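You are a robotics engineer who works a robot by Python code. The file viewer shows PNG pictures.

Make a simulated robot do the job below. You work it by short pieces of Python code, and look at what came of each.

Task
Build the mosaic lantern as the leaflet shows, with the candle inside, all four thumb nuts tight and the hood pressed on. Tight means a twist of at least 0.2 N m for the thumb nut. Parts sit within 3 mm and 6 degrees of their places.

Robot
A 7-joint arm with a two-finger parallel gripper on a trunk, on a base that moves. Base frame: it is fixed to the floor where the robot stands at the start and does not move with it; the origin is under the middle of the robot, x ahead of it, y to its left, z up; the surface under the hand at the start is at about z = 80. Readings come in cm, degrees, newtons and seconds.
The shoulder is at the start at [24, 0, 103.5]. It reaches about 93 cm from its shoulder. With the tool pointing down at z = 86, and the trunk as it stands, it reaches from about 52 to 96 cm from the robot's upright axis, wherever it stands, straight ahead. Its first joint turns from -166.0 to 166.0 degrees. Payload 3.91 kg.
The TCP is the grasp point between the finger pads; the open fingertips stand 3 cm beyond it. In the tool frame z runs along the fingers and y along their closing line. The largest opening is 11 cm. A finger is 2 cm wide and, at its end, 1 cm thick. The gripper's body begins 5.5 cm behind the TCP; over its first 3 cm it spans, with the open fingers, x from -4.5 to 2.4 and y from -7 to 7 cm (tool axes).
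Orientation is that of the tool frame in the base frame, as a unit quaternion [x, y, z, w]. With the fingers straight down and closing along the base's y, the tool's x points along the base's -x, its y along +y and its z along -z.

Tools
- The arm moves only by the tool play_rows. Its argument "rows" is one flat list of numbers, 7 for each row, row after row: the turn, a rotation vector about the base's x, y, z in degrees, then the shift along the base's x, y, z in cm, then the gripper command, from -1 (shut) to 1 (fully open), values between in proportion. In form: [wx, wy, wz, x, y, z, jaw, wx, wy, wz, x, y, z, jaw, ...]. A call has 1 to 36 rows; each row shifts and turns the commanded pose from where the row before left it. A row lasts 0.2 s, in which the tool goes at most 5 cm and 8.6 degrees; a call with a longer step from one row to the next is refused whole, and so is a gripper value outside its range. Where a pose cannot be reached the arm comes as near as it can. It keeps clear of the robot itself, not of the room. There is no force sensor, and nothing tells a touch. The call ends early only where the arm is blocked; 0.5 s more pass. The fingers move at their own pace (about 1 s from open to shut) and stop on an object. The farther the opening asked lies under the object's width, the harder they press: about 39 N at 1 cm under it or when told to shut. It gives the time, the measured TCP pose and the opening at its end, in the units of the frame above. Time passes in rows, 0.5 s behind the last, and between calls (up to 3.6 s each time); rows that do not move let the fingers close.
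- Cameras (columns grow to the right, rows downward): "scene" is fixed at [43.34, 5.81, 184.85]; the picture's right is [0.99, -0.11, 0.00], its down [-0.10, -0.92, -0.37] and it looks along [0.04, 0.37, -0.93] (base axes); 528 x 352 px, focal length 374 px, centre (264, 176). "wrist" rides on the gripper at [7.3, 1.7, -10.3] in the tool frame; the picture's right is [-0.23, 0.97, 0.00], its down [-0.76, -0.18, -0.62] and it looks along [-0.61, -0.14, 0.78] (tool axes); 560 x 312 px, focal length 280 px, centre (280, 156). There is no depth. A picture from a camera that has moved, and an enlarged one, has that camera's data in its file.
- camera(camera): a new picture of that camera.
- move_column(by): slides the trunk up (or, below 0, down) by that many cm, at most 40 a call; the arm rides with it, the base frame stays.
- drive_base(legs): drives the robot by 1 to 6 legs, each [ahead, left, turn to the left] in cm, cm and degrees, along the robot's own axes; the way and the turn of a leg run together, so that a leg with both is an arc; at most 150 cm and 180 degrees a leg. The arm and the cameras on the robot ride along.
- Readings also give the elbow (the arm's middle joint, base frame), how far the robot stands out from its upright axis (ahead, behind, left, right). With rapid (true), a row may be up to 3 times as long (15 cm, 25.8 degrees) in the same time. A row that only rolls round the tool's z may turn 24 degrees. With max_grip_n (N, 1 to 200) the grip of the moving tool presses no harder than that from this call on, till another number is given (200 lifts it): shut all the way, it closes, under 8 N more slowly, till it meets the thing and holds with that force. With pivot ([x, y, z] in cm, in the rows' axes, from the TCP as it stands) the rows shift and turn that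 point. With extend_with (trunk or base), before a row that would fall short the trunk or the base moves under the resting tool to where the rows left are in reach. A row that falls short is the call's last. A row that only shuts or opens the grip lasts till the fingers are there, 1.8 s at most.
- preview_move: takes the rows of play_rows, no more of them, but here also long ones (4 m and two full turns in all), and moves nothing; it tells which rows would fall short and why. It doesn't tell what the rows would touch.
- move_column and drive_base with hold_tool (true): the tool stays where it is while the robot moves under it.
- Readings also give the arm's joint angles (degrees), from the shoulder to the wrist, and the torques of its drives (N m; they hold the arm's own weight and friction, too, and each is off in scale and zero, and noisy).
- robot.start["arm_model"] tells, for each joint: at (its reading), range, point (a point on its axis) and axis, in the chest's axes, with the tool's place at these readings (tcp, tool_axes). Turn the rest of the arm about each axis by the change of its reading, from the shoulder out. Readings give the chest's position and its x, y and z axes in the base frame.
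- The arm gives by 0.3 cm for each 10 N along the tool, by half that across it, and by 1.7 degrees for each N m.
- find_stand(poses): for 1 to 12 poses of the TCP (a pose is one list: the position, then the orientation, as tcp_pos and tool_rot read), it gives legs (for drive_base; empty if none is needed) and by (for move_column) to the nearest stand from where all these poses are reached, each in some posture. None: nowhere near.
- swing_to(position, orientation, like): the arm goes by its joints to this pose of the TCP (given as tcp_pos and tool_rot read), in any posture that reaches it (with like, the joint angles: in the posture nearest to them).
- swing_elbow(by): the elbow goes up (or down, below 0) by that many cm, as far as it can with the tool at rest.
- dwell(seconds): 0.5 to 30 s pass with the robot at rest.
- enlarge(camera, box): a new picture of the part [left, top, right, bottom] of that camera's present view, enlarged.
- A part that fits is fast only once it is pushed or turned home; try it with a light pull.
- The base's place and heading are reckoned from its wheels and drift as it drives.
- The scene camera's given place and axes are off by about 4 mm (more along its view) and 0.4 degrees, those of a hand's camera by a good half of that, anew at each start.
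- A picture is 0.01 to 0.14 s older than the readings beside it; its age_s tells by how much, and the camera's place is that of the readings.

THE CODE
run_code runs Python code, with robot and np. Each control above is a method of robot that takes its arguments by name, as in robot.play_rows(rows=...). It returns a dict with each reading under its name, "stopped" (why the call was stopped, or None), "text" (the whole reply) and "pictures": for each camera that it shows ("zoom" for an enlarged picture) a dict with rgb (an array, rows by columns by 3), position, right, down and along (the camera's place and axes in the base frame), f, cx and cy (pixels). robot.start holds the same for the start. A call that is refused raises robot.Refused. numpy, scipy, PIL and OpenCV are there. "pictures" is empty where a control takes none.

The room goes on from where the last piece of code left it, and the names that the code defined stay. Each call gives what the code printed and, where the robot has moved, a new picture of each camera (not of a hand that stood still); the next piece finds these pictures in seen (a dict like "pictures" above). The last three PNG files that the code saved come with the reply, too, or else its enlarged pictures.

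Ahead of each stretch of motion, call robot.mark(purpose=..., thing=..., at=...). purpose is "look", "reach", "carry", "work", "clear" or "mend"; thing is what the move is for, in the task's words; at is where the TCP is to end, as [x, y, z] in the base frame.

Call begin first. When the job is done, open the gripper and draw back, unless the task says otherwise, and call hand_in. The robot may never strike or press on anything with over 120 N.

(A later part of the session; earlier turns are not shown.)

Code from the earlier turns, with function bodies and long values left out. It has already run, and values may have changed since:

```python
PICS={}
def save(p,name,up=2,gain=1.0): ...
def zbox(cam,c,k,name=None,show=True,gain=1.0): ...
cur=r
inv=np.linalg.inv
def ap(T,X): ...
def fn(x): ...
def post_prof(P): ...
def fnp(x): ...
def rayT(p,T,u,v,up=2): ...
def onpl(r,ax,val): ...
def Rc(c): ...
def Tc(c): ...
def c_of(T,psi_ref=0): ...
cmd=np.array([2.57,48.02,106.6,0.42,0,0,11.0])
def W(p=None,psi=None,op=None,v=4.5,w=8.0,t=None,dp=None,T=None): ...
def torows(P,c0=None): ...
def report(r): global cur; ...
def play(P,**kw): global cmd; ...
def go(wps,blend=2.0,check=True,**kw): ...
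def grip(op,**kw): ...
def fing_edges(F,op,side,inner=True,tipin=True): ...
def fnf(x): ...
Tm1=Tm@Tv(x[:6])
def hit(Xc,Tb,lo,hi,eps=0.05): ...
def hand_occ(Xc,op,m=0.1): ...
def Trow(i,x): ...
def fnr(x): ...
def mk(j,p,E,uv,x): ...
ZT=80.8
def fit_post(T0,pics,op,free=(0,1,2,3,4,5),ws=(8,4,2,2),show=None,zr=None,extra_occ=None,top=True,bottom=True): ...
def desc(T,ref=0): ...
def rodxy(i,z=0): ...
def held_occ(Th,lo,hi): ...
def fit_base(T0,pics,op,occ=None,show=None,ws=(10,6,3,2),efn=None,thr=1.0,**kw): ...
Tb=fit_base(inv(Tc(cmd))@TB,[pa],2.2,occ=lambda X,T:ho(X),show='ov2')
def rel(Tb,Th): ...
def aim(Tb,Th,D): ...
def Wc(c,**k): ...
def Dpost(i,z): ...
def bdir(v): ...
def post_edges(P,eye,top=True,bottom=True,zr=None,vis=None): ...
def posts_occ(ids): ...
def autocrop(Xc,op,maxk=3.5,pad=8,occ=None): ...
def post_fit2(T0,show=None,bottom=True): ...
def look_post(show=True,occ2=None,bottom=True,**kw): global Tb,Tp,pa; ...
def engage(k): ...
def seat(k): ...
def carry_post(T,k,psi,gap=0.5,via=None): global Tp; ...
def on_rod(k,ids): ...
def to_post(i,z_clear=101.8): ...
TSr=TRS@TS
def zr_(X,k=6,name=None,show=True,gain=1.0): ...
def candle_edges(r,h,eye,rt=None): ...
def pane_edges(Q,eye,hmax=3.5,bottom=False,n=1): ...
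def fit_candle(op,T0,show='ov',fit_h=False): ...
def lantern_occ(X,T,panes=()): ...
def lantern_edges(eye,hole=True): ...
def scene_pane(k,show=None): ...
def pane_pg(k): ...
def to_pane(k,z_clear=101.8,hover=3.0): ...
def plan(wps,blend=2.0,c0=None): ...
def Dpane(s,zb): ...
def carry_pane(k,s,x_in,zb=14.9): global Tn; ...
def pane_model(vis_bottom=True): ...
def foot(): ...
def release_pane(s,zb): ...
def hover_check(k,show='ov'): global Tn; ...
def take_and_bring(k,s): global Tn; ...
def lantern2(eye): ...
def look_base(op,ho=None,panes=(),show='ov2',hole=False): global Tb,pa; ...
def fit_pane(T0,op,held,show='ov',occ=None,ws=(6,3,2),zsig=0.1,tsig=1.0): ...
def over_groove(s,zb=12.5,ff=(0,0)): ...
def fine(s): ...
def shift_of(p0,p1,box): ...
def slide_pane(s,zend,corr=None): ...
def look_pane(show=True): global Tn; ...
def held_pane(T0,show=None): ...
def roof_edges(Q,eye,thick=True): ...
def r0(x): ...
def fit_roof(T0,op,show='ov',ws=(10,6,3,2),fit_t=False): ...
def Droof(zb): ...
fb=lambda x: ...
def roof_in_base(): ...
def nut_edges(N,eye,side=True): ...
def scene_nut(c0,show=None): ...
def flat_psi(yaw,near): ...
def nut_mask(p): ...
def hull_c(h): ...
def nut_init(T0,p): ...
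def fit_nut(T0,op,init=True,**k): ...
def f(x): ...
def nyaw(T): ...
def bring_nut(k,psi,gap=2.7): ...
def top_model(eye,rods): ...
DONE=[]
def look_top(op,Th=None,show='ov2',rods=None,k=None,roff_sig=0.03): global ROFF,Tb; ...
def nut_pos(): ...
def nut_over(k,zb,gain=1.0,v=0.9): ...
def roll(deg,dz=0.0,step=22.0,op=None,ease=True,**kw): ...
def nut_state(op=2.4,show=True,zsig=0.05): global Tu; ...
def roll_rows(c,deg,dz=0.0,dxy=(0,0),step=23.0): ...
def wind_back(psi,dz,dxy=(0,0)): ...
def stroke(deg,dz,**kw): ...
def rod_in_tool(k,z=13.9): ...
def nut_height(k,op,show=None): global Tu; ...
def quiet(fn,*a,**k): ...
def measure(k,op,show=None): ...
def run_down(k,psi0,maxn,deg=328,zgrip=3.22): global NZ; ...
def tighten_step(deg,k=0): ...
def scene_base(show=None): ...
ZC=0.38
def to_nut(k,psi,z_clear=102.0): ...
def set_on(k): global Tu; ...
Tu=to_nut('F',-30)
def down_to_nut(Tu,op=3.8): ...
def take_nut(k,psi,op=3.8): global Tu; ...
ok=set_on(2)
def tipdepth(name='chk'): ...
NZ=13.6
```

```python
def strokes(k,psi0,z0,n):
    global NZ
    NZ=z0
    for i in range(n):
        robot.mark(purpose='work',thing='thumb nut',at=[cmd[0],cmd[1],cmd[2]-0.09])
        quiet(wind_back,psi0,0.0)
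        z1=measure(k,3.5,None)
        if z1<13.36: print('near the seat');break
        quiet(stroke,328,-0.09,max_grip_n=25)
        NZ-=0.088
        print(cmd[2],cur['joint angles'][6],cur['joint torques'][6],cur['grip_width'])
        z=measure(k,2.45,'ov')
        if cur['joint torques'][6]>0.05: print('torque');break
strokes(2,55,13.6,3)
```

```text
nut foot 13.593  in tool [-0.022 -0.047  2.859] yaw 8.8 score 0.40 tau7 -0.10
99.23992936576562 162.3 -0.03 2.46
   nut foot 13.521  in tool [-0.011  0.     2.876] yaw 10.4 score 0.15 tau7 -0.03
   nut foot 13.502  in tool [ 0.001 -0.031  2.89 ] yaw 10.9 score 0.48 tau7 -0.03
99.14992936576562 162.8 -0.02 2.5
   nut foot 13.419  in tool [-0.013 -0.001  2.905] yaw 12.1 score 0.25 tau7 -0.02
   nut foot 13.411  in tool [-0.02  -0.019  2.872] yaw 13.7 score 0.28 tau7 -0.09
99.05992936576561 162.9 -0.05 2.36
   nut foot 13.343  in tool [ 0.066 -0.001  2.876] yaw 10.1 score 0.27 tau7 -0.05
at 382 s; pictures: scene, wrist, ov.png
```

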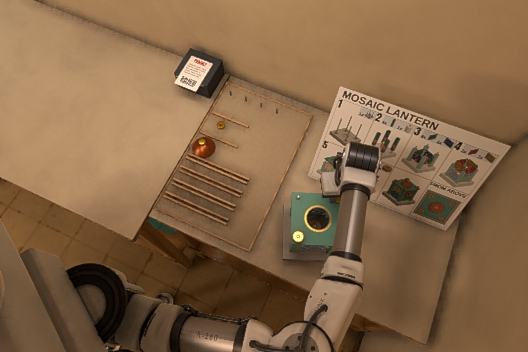

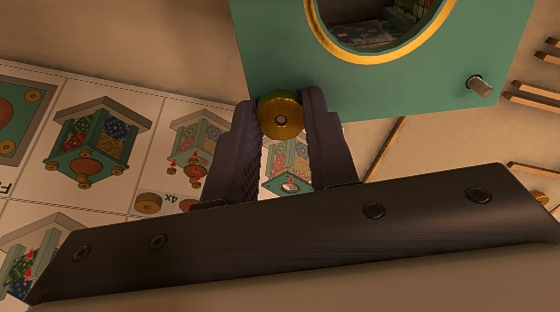

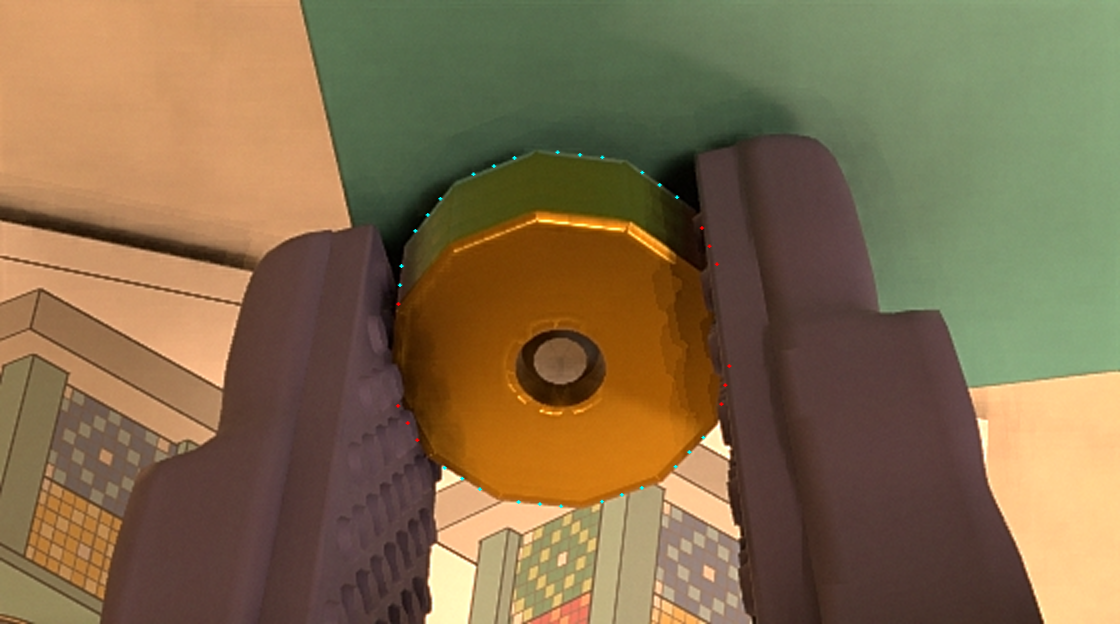

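```python
def finish(k,psi0,first=130):
    global NZ
    robot.mark(purpose='work',thing='thumb nut',at=[cmd[0],cmd[1],cmd[2]])
    quiet(wind_back,psi0,0.05)
    idle=cur['joint torques'][6]
    NZ=13.34;measure(k,3.5,None)
    quiet(stroke,first,-0.035,max_grip_n=35)
    t7=cur['joint torques'][6];print('psi',cmd[3],'tau7',t7,'grip',cur['grip_width'])
    while t7<0.27 and cmd[3]-23>=psi0-330:
        t7=tighten_step(23 if t7<0.06 else 15 if t7<0.2 else 8)
    NZ=13.3;measure(k,2.45,'ov');print('base',rel(np.eye(4),Tc(cmd)@Tb))
finish(2,55)
```

```text
nut foot 13.320  in tool [-0.011 -0.066  2.924] yaw 11.5 score 0.38 tau7 -0.09
psi -75.00000000000009 tau7 -0.03 grip 2.38
psi -98 q7 -10.7 tau7 0.19 grip 2.31
psi -113 q7 3.7 tau7 0.34 grip 2.31
   nut foot 13.285  in tool [-0.005  0.014  2.953] yaw -1.4 score 0.80 tau7 0.34
base [59.218 29.062 82.859 -8.551  0.048  0.236]
at 390 s; pictures: scene, wrist, ov.png
```

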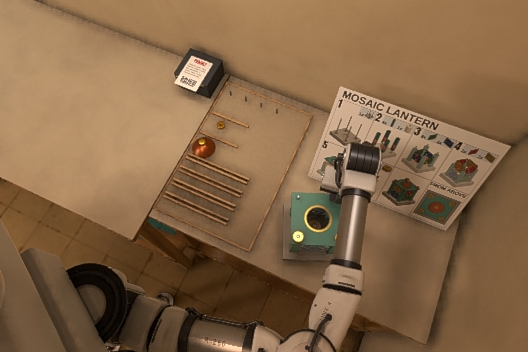

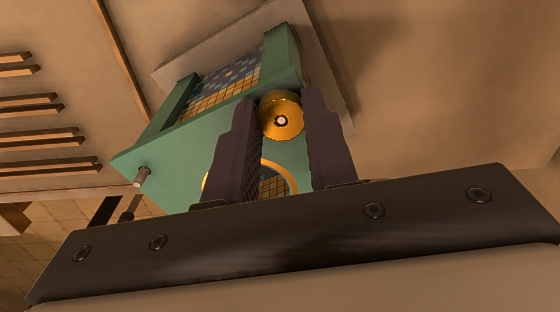

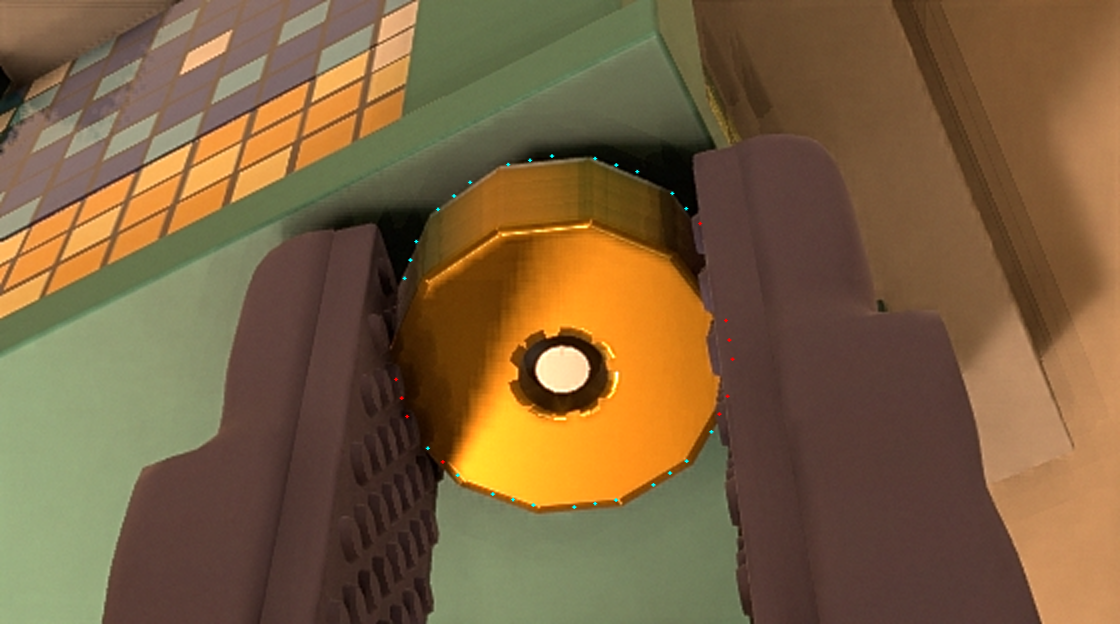

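```python
robot.mark(purpose='clear',thing='thumb nut',at=[cmd[0],cmd[1],102.8])
quiet(grip,3.8)
DONE.append(2);print(cur['joint torques'][6])
Tu=to_nut('L',60)
print(cmd,cur['joint angles'],Tu[:3,3])
```

```text
-0.03
t 396.2 stopped None cmd [35.715 65.474 85.7   60.     0.     0.     3.8  ] grip 3.82 
  read-cmd [-0.125 -0.034  0.04  -0.254 -0.256 -0.015]  
  q [2.8, 85.5, -95.9, 85.1, -94.1, 84.0, -126.7] tau [1.45, 20.22, 10.71, 0.54, -0.09, -0.02, -0.06] elbow [46.29, 31.3, 110.45] trunk [-65.0, 3.2]
nut [-0.18  -0.169  4.551] yaw 1.9 score 0.32 n 50 sd [0.007 0.002 0.013 0.659]
[35.715 65.474 85.7   60.     0.     0.     3.8  ] [2.8, 85.5, -95.9, 85.1, -94.1, 84.0, -126.7] [-0.18  -0.169  4.551]
at 396 s; pictures: scene, wrist, ov.png
```

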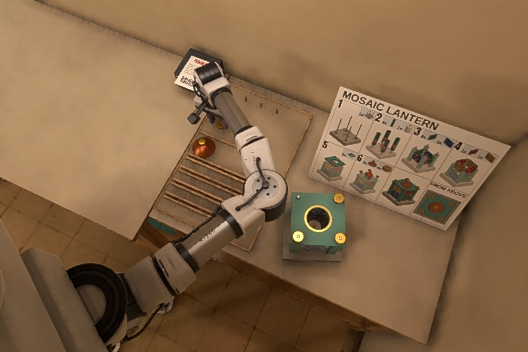

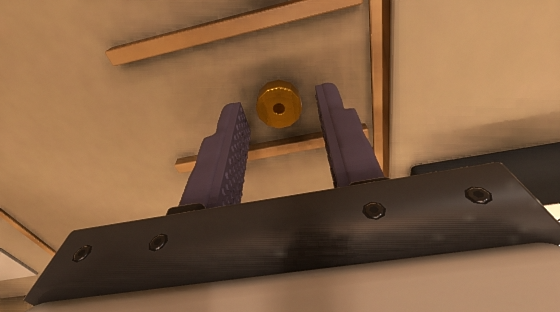

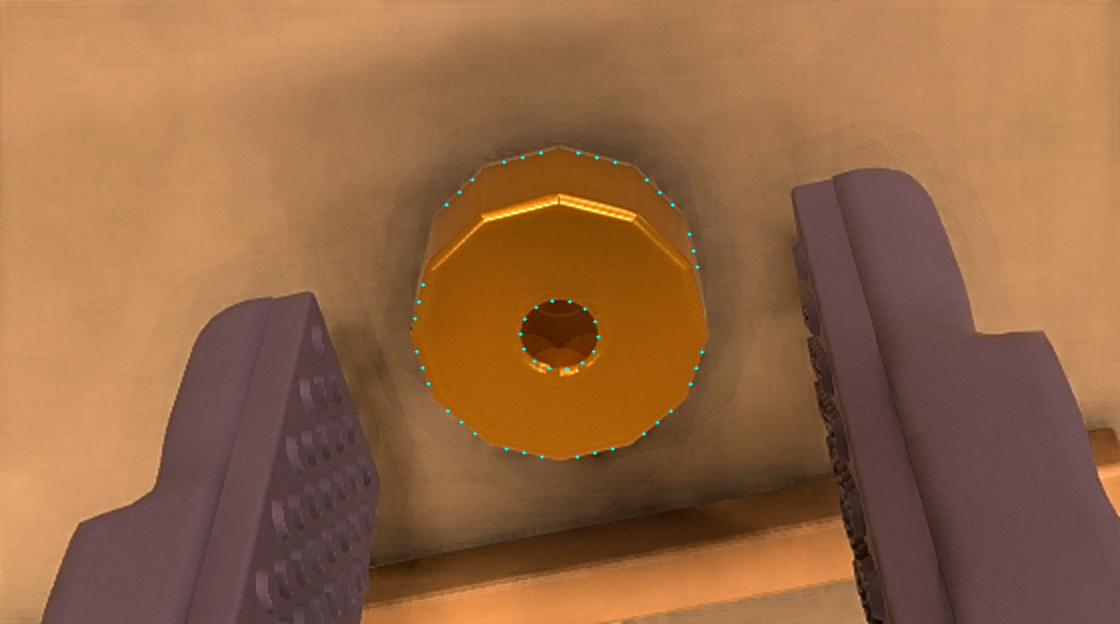

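```python
p=zbox('wrist',(470,175),3,'chk',True,2.0)
ps=zbox('scene',(203,85),5,'chk2',True,1.5)
w=seen['wrist']
for h in (0,3,6,9):
    for uv in [(413,168),(413,176),(559,147),(559,168)]:
        print(h,uv,onpl(rayT(w,Tm1,*uv,up=1),2,Tu[2,3]+ZC-h))
for h in (0,3,6,9):
    for uv in [(174,70),(191,47),(224,60),(225,76),(213,98),(176,82)]:
        X=onpl(rayT(seen['scene'],TSr,*uv,up=1),2,ZT+h);print('scene',h,uv,(inv(Tc(cmd))@np.r_[X,1])[:3])
```

```text
0 (413, 168) [-7.79   7.998  4.931]
0 (413, 176) [-8.606  8.048  4.931]
0 (559, 147) [-8.069 17.568  4.931]
0 (559, 168) [-10.179  18.289   4.931]
3 (413, 168) [-4.824  6.742  1.931]
3 (413, 176) [-5.479  6.782  1.931]
3 (559, 147) [-5.048 14.432  1.931]
3 (559, 168) [-6.743 15.01   1.931]
6 (413, 168) [-1.857  5.486 -1.069]
6 (413, 176) [-2.353  5.517 -1.069]
6 (559, 147) [-2.027 11.295 -1.069]
6 (559, 168) [-3.307 11.732 -1.069]
9 (413, 168) [ 1.109  4.23  -4.069]
9 (413, 176) [ 0.774  4.251 -4.069]
9 (559, 147) [ 0.995  8.158 -4.069]
9 (559, 168) [ 0.129  8.453 -4.069]
scene 0 (174, 70) [-12.832  24.305   4.9  ]
scene 0 (191, 47) [-23.734  23.724   4.9  ]
scene 0 (224, 60) [-23.519  10.804   4.9  ]
scene 0 (225, 76) [-17.772   7.538   4.9  ]
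scene 0 (213, 98) [-8.41   7.222  4.9  ]
scene 0 (176, 82) [-8.875 21.303  4.9  ]
scene 3 (174, 70) [-11.096  22.555   1.9  ]
scene 3 (191, 47) [-21.684  21.991   1.9  ]
scene 3 (224, 60) [-21.476   9.443   1.9  ]
scene 3 (225, 76) [-15.894   6.272   1.9  ]
scene 3 (213, 98) [-6.802  5.965  1.9  ]
scene 3 (176, 82) [-7.254 19.64   1.9  ]
scene 6 (174, 70) [-9.361 20.806 -1.1  ]
scene 6 (191, 47) [-19.635  20.258  -1.1  ]
scene 6 (224, 60) [-19.433   8.083  -1.1  ]
scene 6 (225, 76) [-14.017   5.005  -1.1  ]
scene 6 (213, 98) [-5.195  4.707 -1.1  ]
scene 6 (176, 82) [-5.633 17.976 -1.1  ]
scene 9 (174, 70) [-7.626 19.056 -4.1  ]
scene 9 (191, 47) [-17.586  18.525  -4.1  ]
scene 9 (224, 60) [-17.39    6.722  -4.1  ]
scene 9 (225, 76) [-12.139   3.738  -4.1  ]
scene 9 (213, 98) [-3.587  3.449 -4.1  ]
scene 9 (176, 82) [-4.011 16.313 -4.1  ]
at 396 s; pictures: chk.png, chk2.png
```

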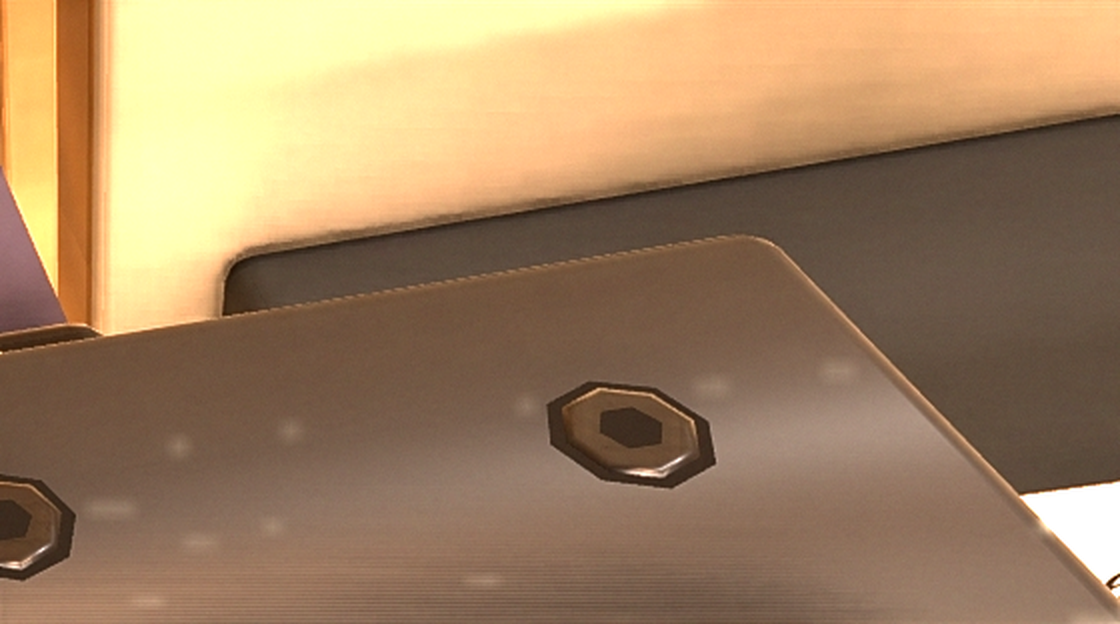

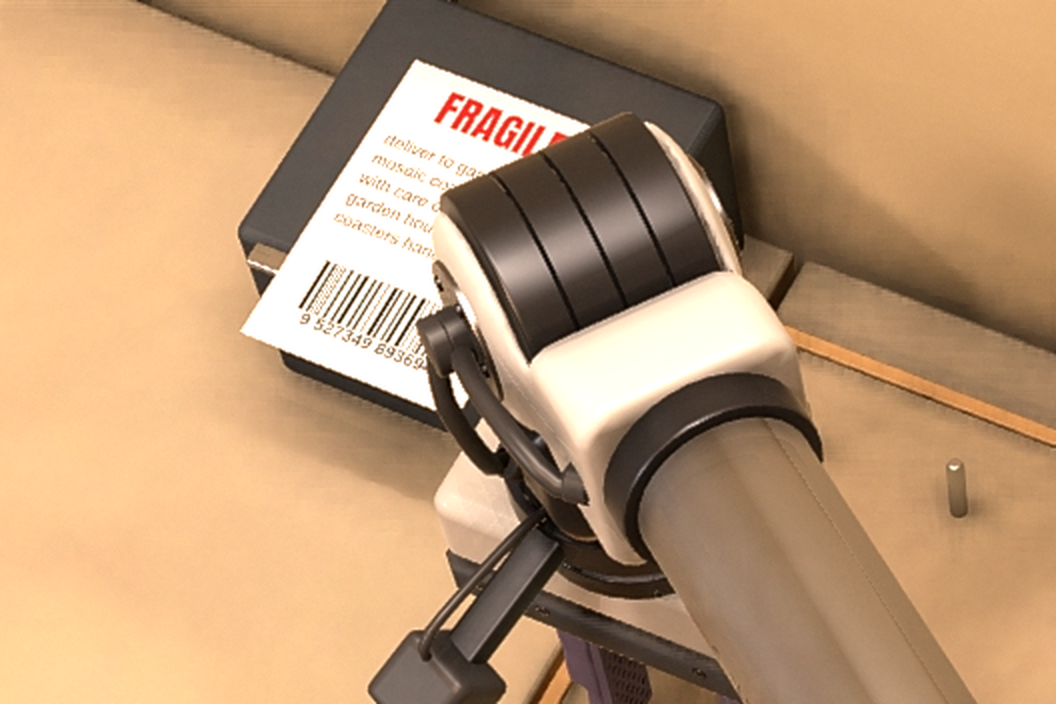

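```python
take_nut(3,67)
```

```text
t 397.3 stopped None cmd [35.951 65.545 84.099 60.     0.     0.     3.8  ] grip 3.82 
  read-cmd [-0.121 -0.135 -0.029 -0.254 -0.199 -0.114]  
  q [2.6, 84.4, -96.9, 84.1, -95.0, 82.8, -127.3] tau [0.61, 19.88, 10.41, 0.46, -0.08, -0.09, -0.13] elbow [46.13, 31.17, 109.48] trunk [-65.0, 3.2]
nut [0.058 0.065 2.965] yaw 2.3 score 0.43 n 50 sd [0.008 0.003 0.012 0.675]
t 398.5 stopped None cmd [35.951 65.545 84.099 60.     0.     0.     0.   ] grip 2.49 
  read-cmd [-0.131 -0.135 -0.029  0.001 -0.141 -0.214]  
  q [2.6, 84.4, -96.9, 84.1, -95.0, 82.7, -127.5] tau [0.91, 20.32, 10.81, 0.31, -0.08, -0.01, -0.08] elbow [46.13, 31.17, 109.48] trunk [-65.0, 3.2]
t 401.7 stopped None cmd [ 54.98   34.716 101.765  67.      0.      0.      0.   ] grip 2.49 
  read-cmd [-0.02  -0.066  0.015 -0.001 -0.35  -0.094]  
  q [55.9, 95.9, -80.1, 112.1, -80.9, 97.1, -159.4] tau [1.16, 15.88, 10.69, -1.07, -0.02, 0.13, -0.11] elbow [49.92, -0.83, 117.42] trunk [-65.0, 3.2]
nut [ 0.051 -0.007  2.973] yaw 2.0 score 0.32 n 43 sd [0.005 0.003 0.008 0.737]
n [99, 34] med|r| [0.38, 0.51]
x [-0.036 -0.082  0.087 -0.019 -0.022 -0.012 -0.033 -0.039 -0.257] base from cmd [59.242 29.24  82.829 -7.875  0.123 -0.266]
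nut in base [-5.023  4.857 15.929]
at 402 s; pictures: scene, wrist, ov.png, ov2.png, ov2b.png
```

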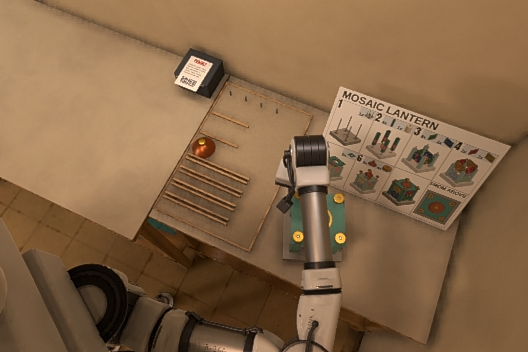

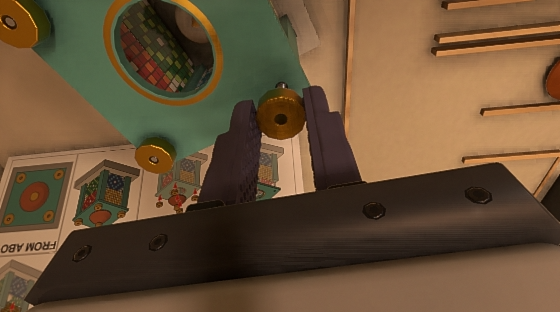

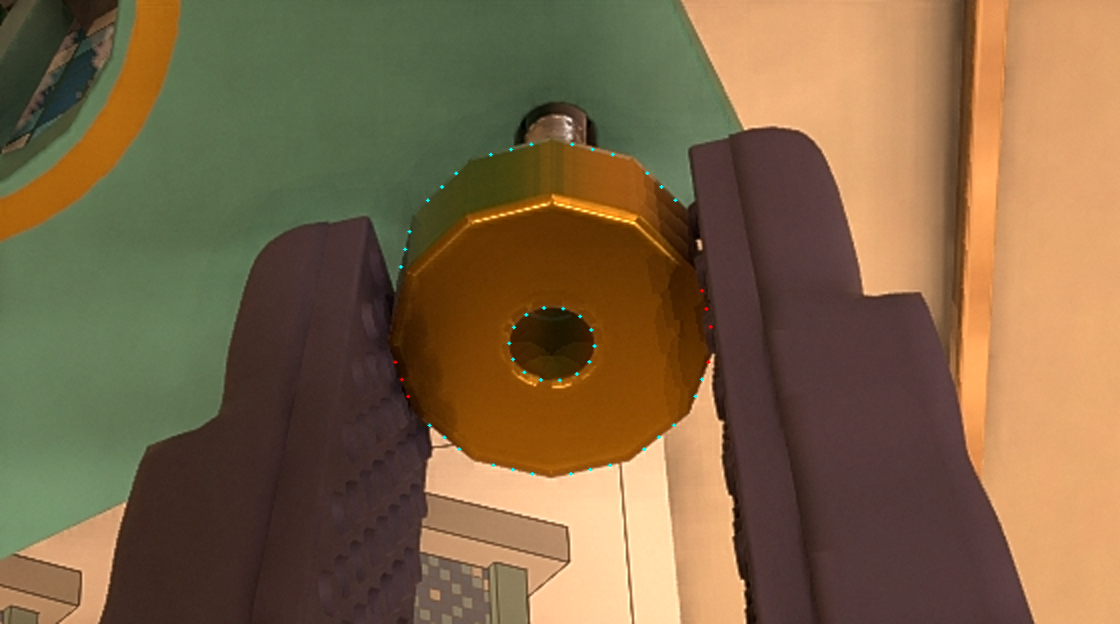

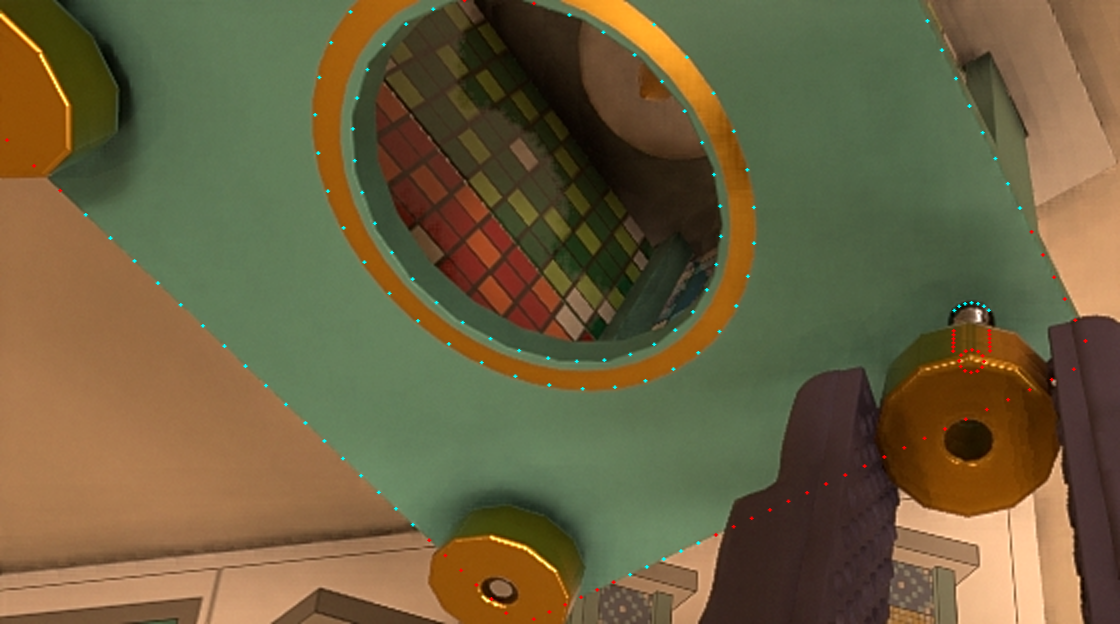

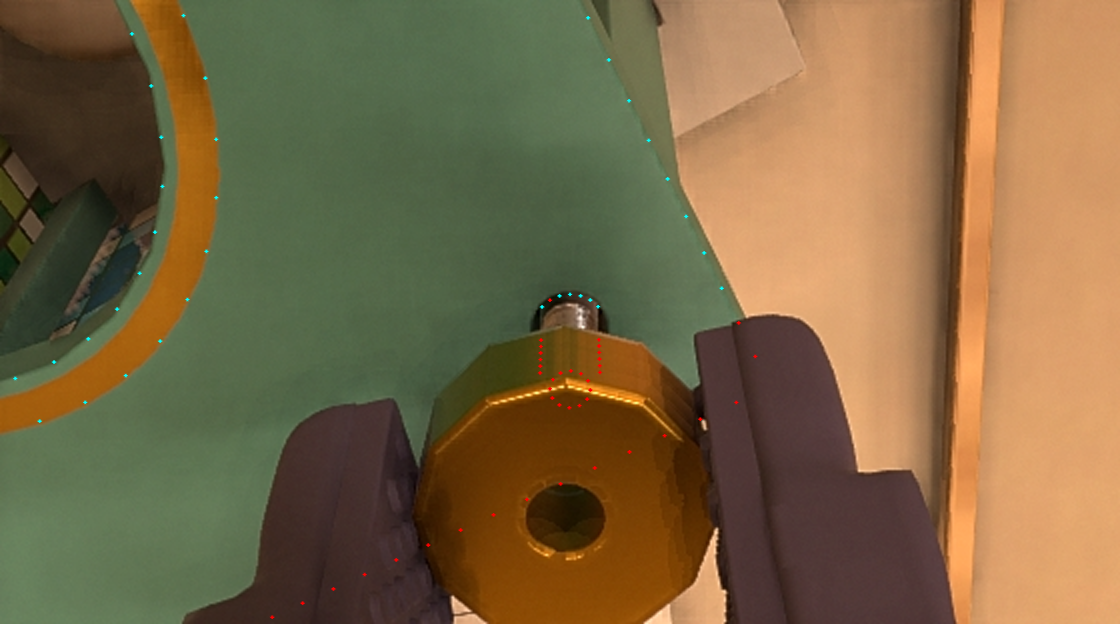

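```python
ok=set_on(3);print(ok,cmd)
```

```text
t 402.6 stopped None cmd [ 55.022  34.854 100.756  67.      0.      0.      0.   ] grip 2.49 
  read-cmd [-0.152  0.066 -0.066 -0.001 -0.35  -0.094]  
  q [55.6, 95.3, -81.2, 112.2, -81.8, 96.4, -159.1] tau [0.73, 15.96, 10.74, -0.72, -0.14, -0.08, -0.08] elbow [49.97, -0.7, 116.86] trunk [-64.6, 3.7]
nut in base [-5.077  5.108 14.932]
t 403.9 stopped None cmd [55.084 34.736 99.924 67.     0.     0.     0.   ] grip 2.49 
  read-cmd [-0.034  0.064 -0.024 -0.097 -0.35  -0.094]  
  q [55.9, 94.7, -82.0, 112.5, -82.7, 95.8, -159.3] tau [0.66, 16.05, 10.79, -0.34, -0.15, 0.19, -0.12] elbow [49.79, -0.8, 116.34] trunk [-64.6, 3.7]
nut [ 0.05  -0.006  2.975] yaw 2.0 score 0.47 n 43 sd [0.006 0.003 0.009 0.852]
nut in base [-4.944  4.959 14.121] moved in grip [-0.001  0.001  0.002]
t 404.7 stopped None cmd [55.059 34.76  99.443 67.     0.     0.     0.   ] grip 2.49 
  read-cmd [-0.069  0.05  -0.093 -0.001 -0.287 -0.19 ]  
  q [55.9, 94.4, -82.5, 112.7, -83.2, 95.4, -159.2] tau [1.32, 15.48, 10.08, -0.11, 0.0, 0.16, -0.11] elbow [49.95, -1.03, 116.21] trunk [-64.6, 3.7]
nut [0.072 0.003 2.947] yaw 2.1 score 0.44 n 42 sd [0.009 0.003 0.014 0.824]
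nut in base [-4.99   4.986 13.697]
True [55.059 34.76  99.443 67.     0.     0.     0.   ]
at 405 s; pictures: scene, wrist, chk.png
```

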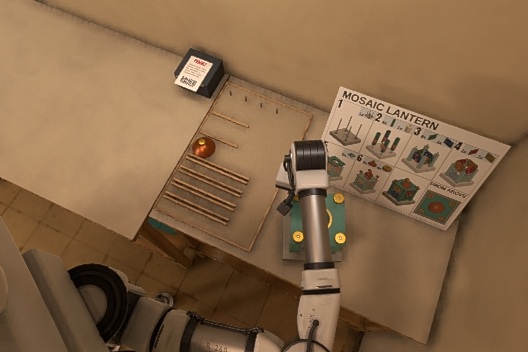

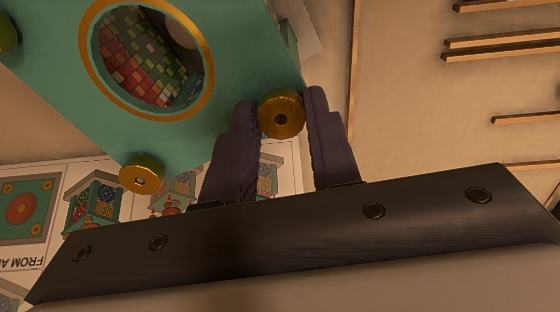

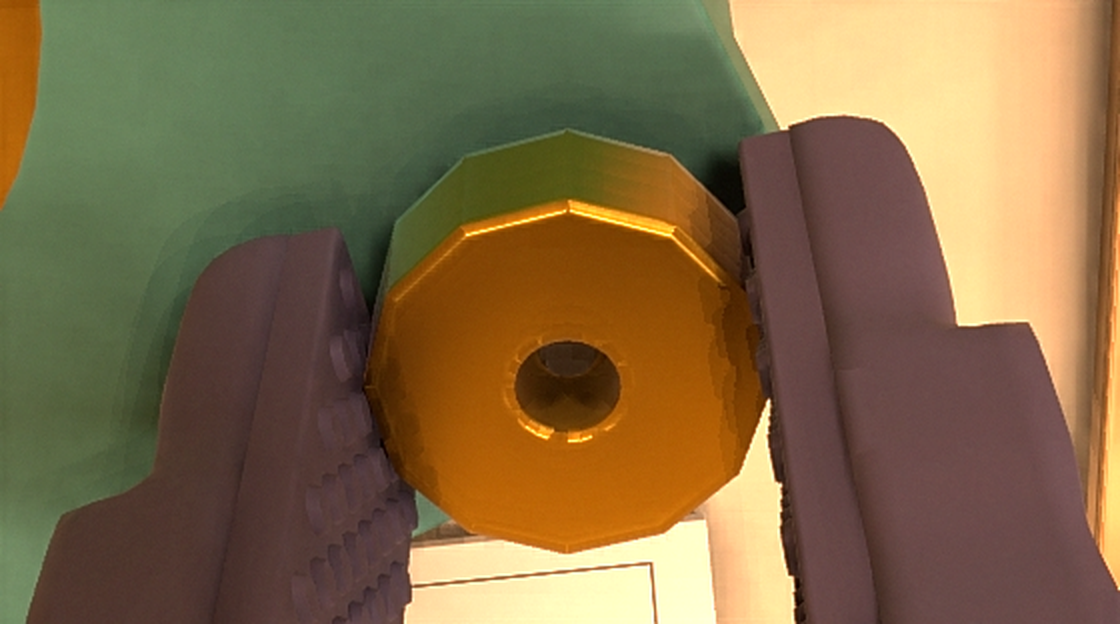

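```python
robot.mark(purpose='work',thing='thumb nut',at=[cmd[0],cmd[1],cmd[2]-0.09])
quiet(stroke,324,-0.09,max_grip_n=25)
print(cmd,cur['joint angles'],cur['joint torques'],cur['grip_width'])
NZ=13.6
measure(3,2.45,'ov')
```

```text
[  55.059   34.76    99.353 -257.       0.       0.       0.   ] [56.7, 112.1, -94.3, 113.0, -71.1, 77.6, 161.0] [1.05, 15.78, 9.98, -1.85, -0.08, -0.11, -0.05] 2.49
   nut foot 13.595  in tool [0.061 0.004 2.965] yaw 3.0 score 0.53 tau7 -0.05
at 408 s; pictures: scene, wrist, ov.png
```

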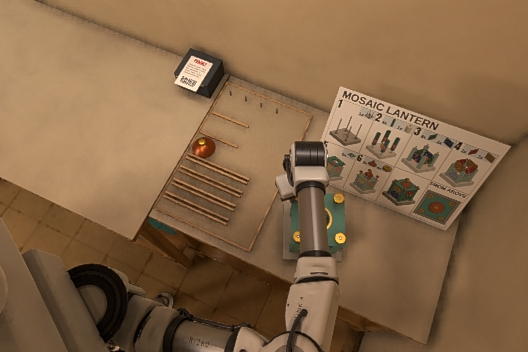

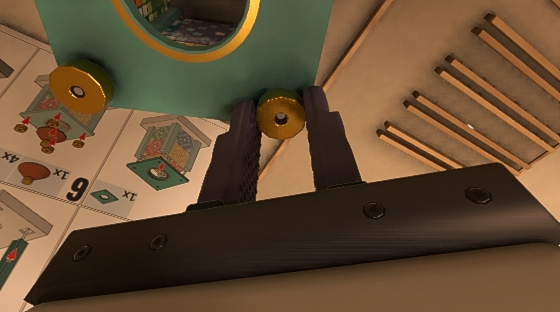

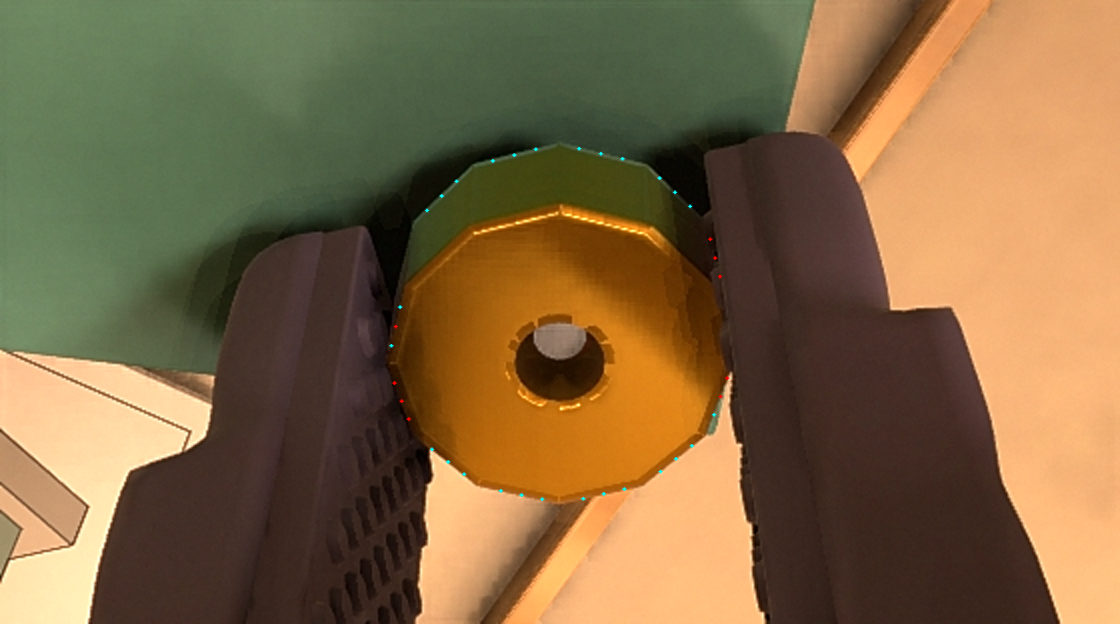

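```python
strokes(3,71,13.6,3)
```

```text
nut foot 13.615  in tool [0.    0.004 2.933] yaw 1.6 score 0.66 tau7 -0.10
99.2631660588133 161.0 -0.1 2.45
   nut foot 13.496  in tool [-0.003 -0.002  2.966] yaw 3.7 score 0.48 tau7 -0.10
   nut foot 13.529  in tool [0.018 0.027 2.901] yaw 4.0 score 0.75 tau7 -0.06
99.1731660588133 162.3 -0.04 2.34
   nut foot 13.409  in tool [0.005 0.009 2.952] yaw 7.5 score 0.44 tau7 -0.04
   nut foot 13.435  in tool [ 0.081 -0.002  2.89 ] yaw 7.7 score 0.68 tau7 -0.02
99.08316605881329 162.5 -0.04 2.48
   nut foot 13.316  in tool [0.052 0.001 2.9  ] yaw 10.3 score 0.46 tau7 -0.04
at 435 s; pictures: scene, wrist, ov.png
```

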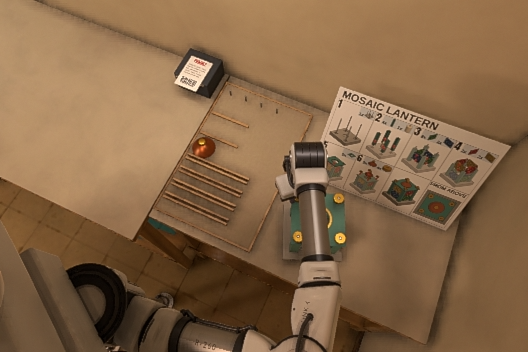

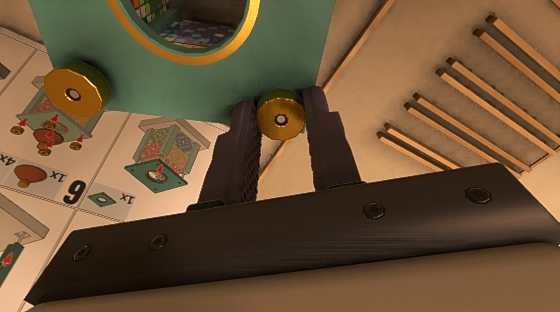

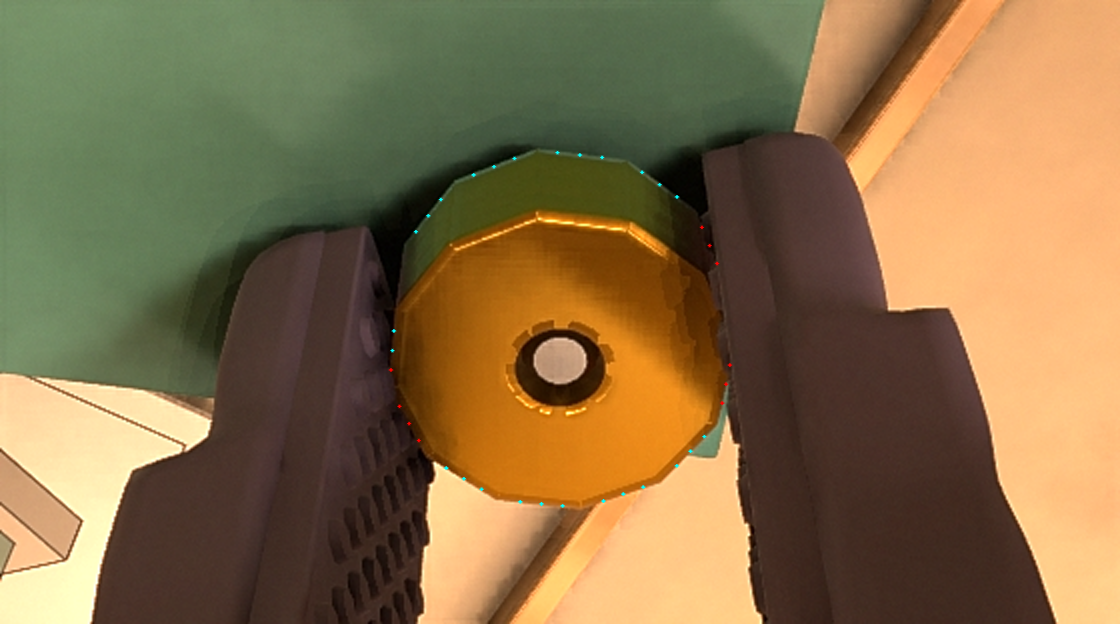

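```python
finish(3,71)
```

```text
nut foot 13.345  in tool [ 0.062 -0.004  2.925] yaw 7.8 score 0.81 tau7 -0.14
psi -59.00000000000007 tau7 -0.07 grip 2.46
psi -82 q7 -11.2 tau7 0.13 grip 2.46
psi -97 q7 3.6 tau7 0.15 grip 2.46
psi -112 q7 19.1 tau7 -0.10 grip 2.36
psi -135 q7 40.8 tau7 0.47 grip 2.36
   nut foot 13.242  in tool [-0.003 -0.015  3.03 ] yaw 9.3 score 0.52 tau7 0.47
base [59.206 29.042 82.83  -8.792  0.073  0.096]
at 444 s; pictures: scene, wrist, ov.png
```

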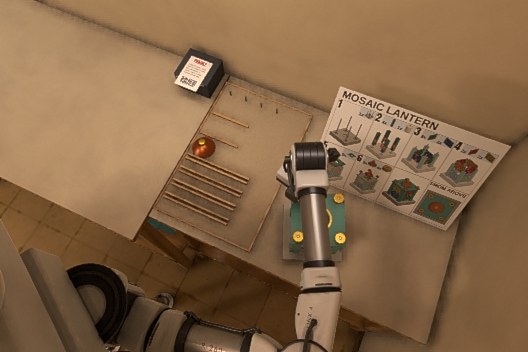

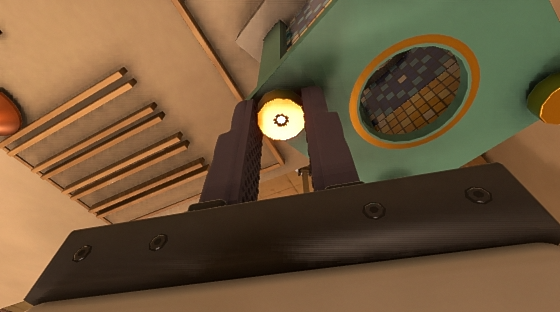

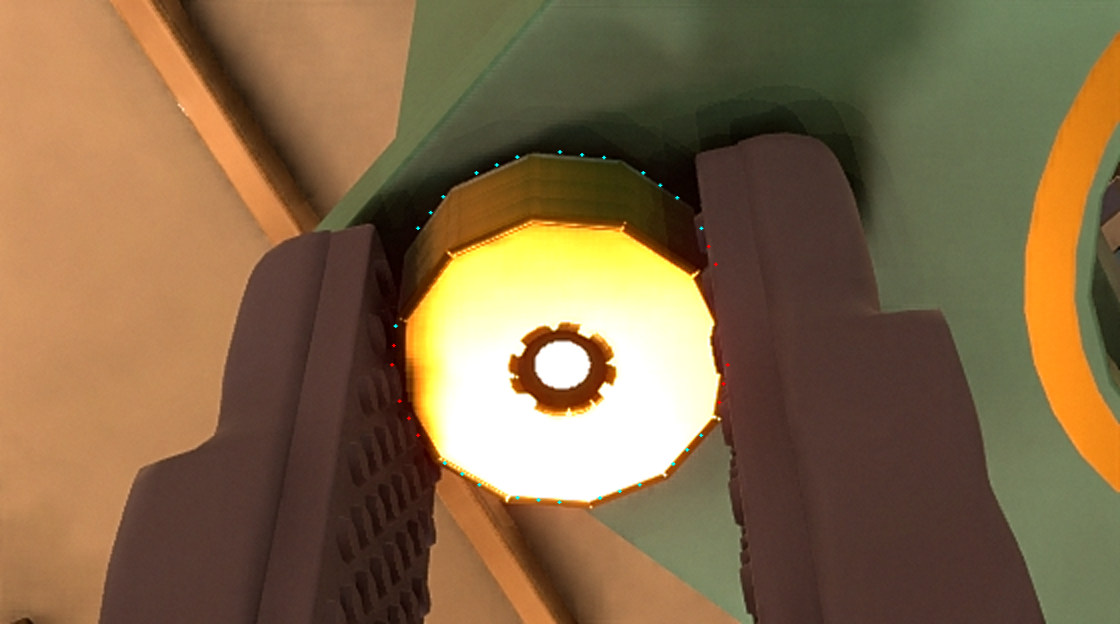

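```python
DONE.append(3)
ph=zr_(np.array([30.3,58.4,ZT+2.5]),12,'s_hood2',True,1.6)
save(PICS['w_hood'],'w_hood',2,1.6);save(PICS['w_hood2'],'w_hood2',2,1.6)
```

```text
at 444 s; pictures: s_hood2.png, w_hood.png, w_hood2.png
```

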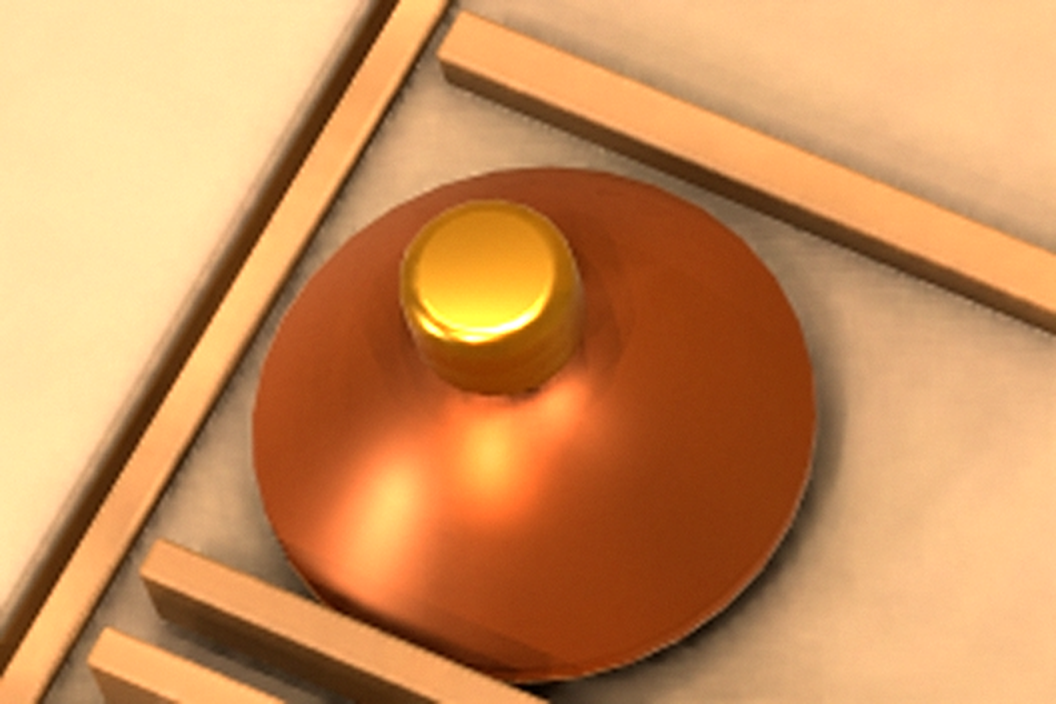

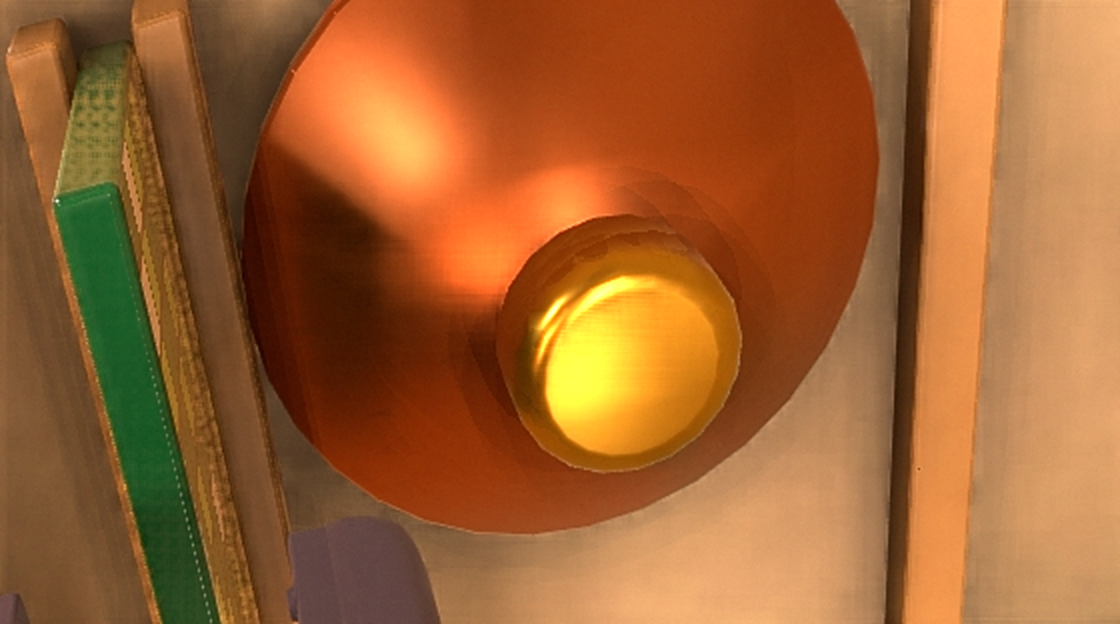

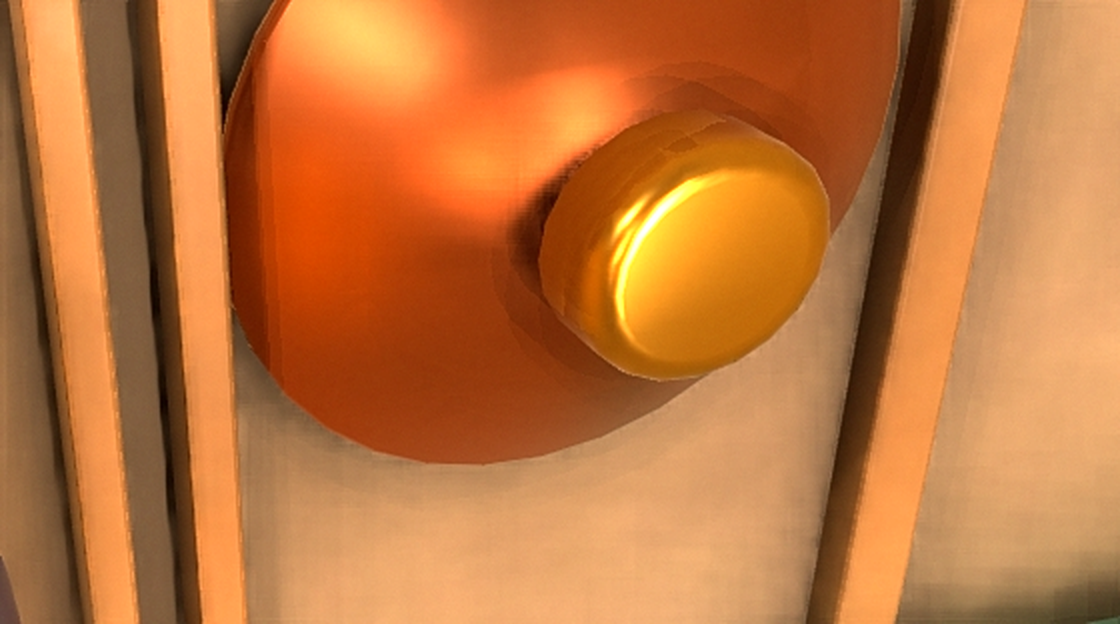

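```python
zbox('scene',(366,176),8,'l6',True,1.2);zbox('scene',(400,190),8,'l7',True,1.2);zbox('scene',(435,202),8,'l8',True,1.2)
print(list(PICS.keys()))
```

```text
['s_posts', 's_roof', 's_nutsR', 's_hood', 's_candle', 's_base', 's_base5', 'w0_rack', 'w0_fL', 'w0_fR', 's_rackR', 's_hand', 'w1_a', 'w1_b', 'w1_c', 'w2', 's_rackL', 'w3a', 'w3b', 'w_candle', 'chk', 'w_nutfar', 's_candle2', 's_rack', 's_hand2', 'm1', 'm2', 'm3', 'p1', 'w_hood', 'w_nutL', 'w_roof', 'w_roof2', 'w_nutR', 'w_nutN', 'w_hood2', 's_roof2', 'r1', 'r2', 'r3', 'n_a', 'n_b', 'leafnut', 'chk2', 's_hood2', 'l6', 'l7', 'l8']
at 444 s; pictures: l6.png, l7.png, l8.png
```

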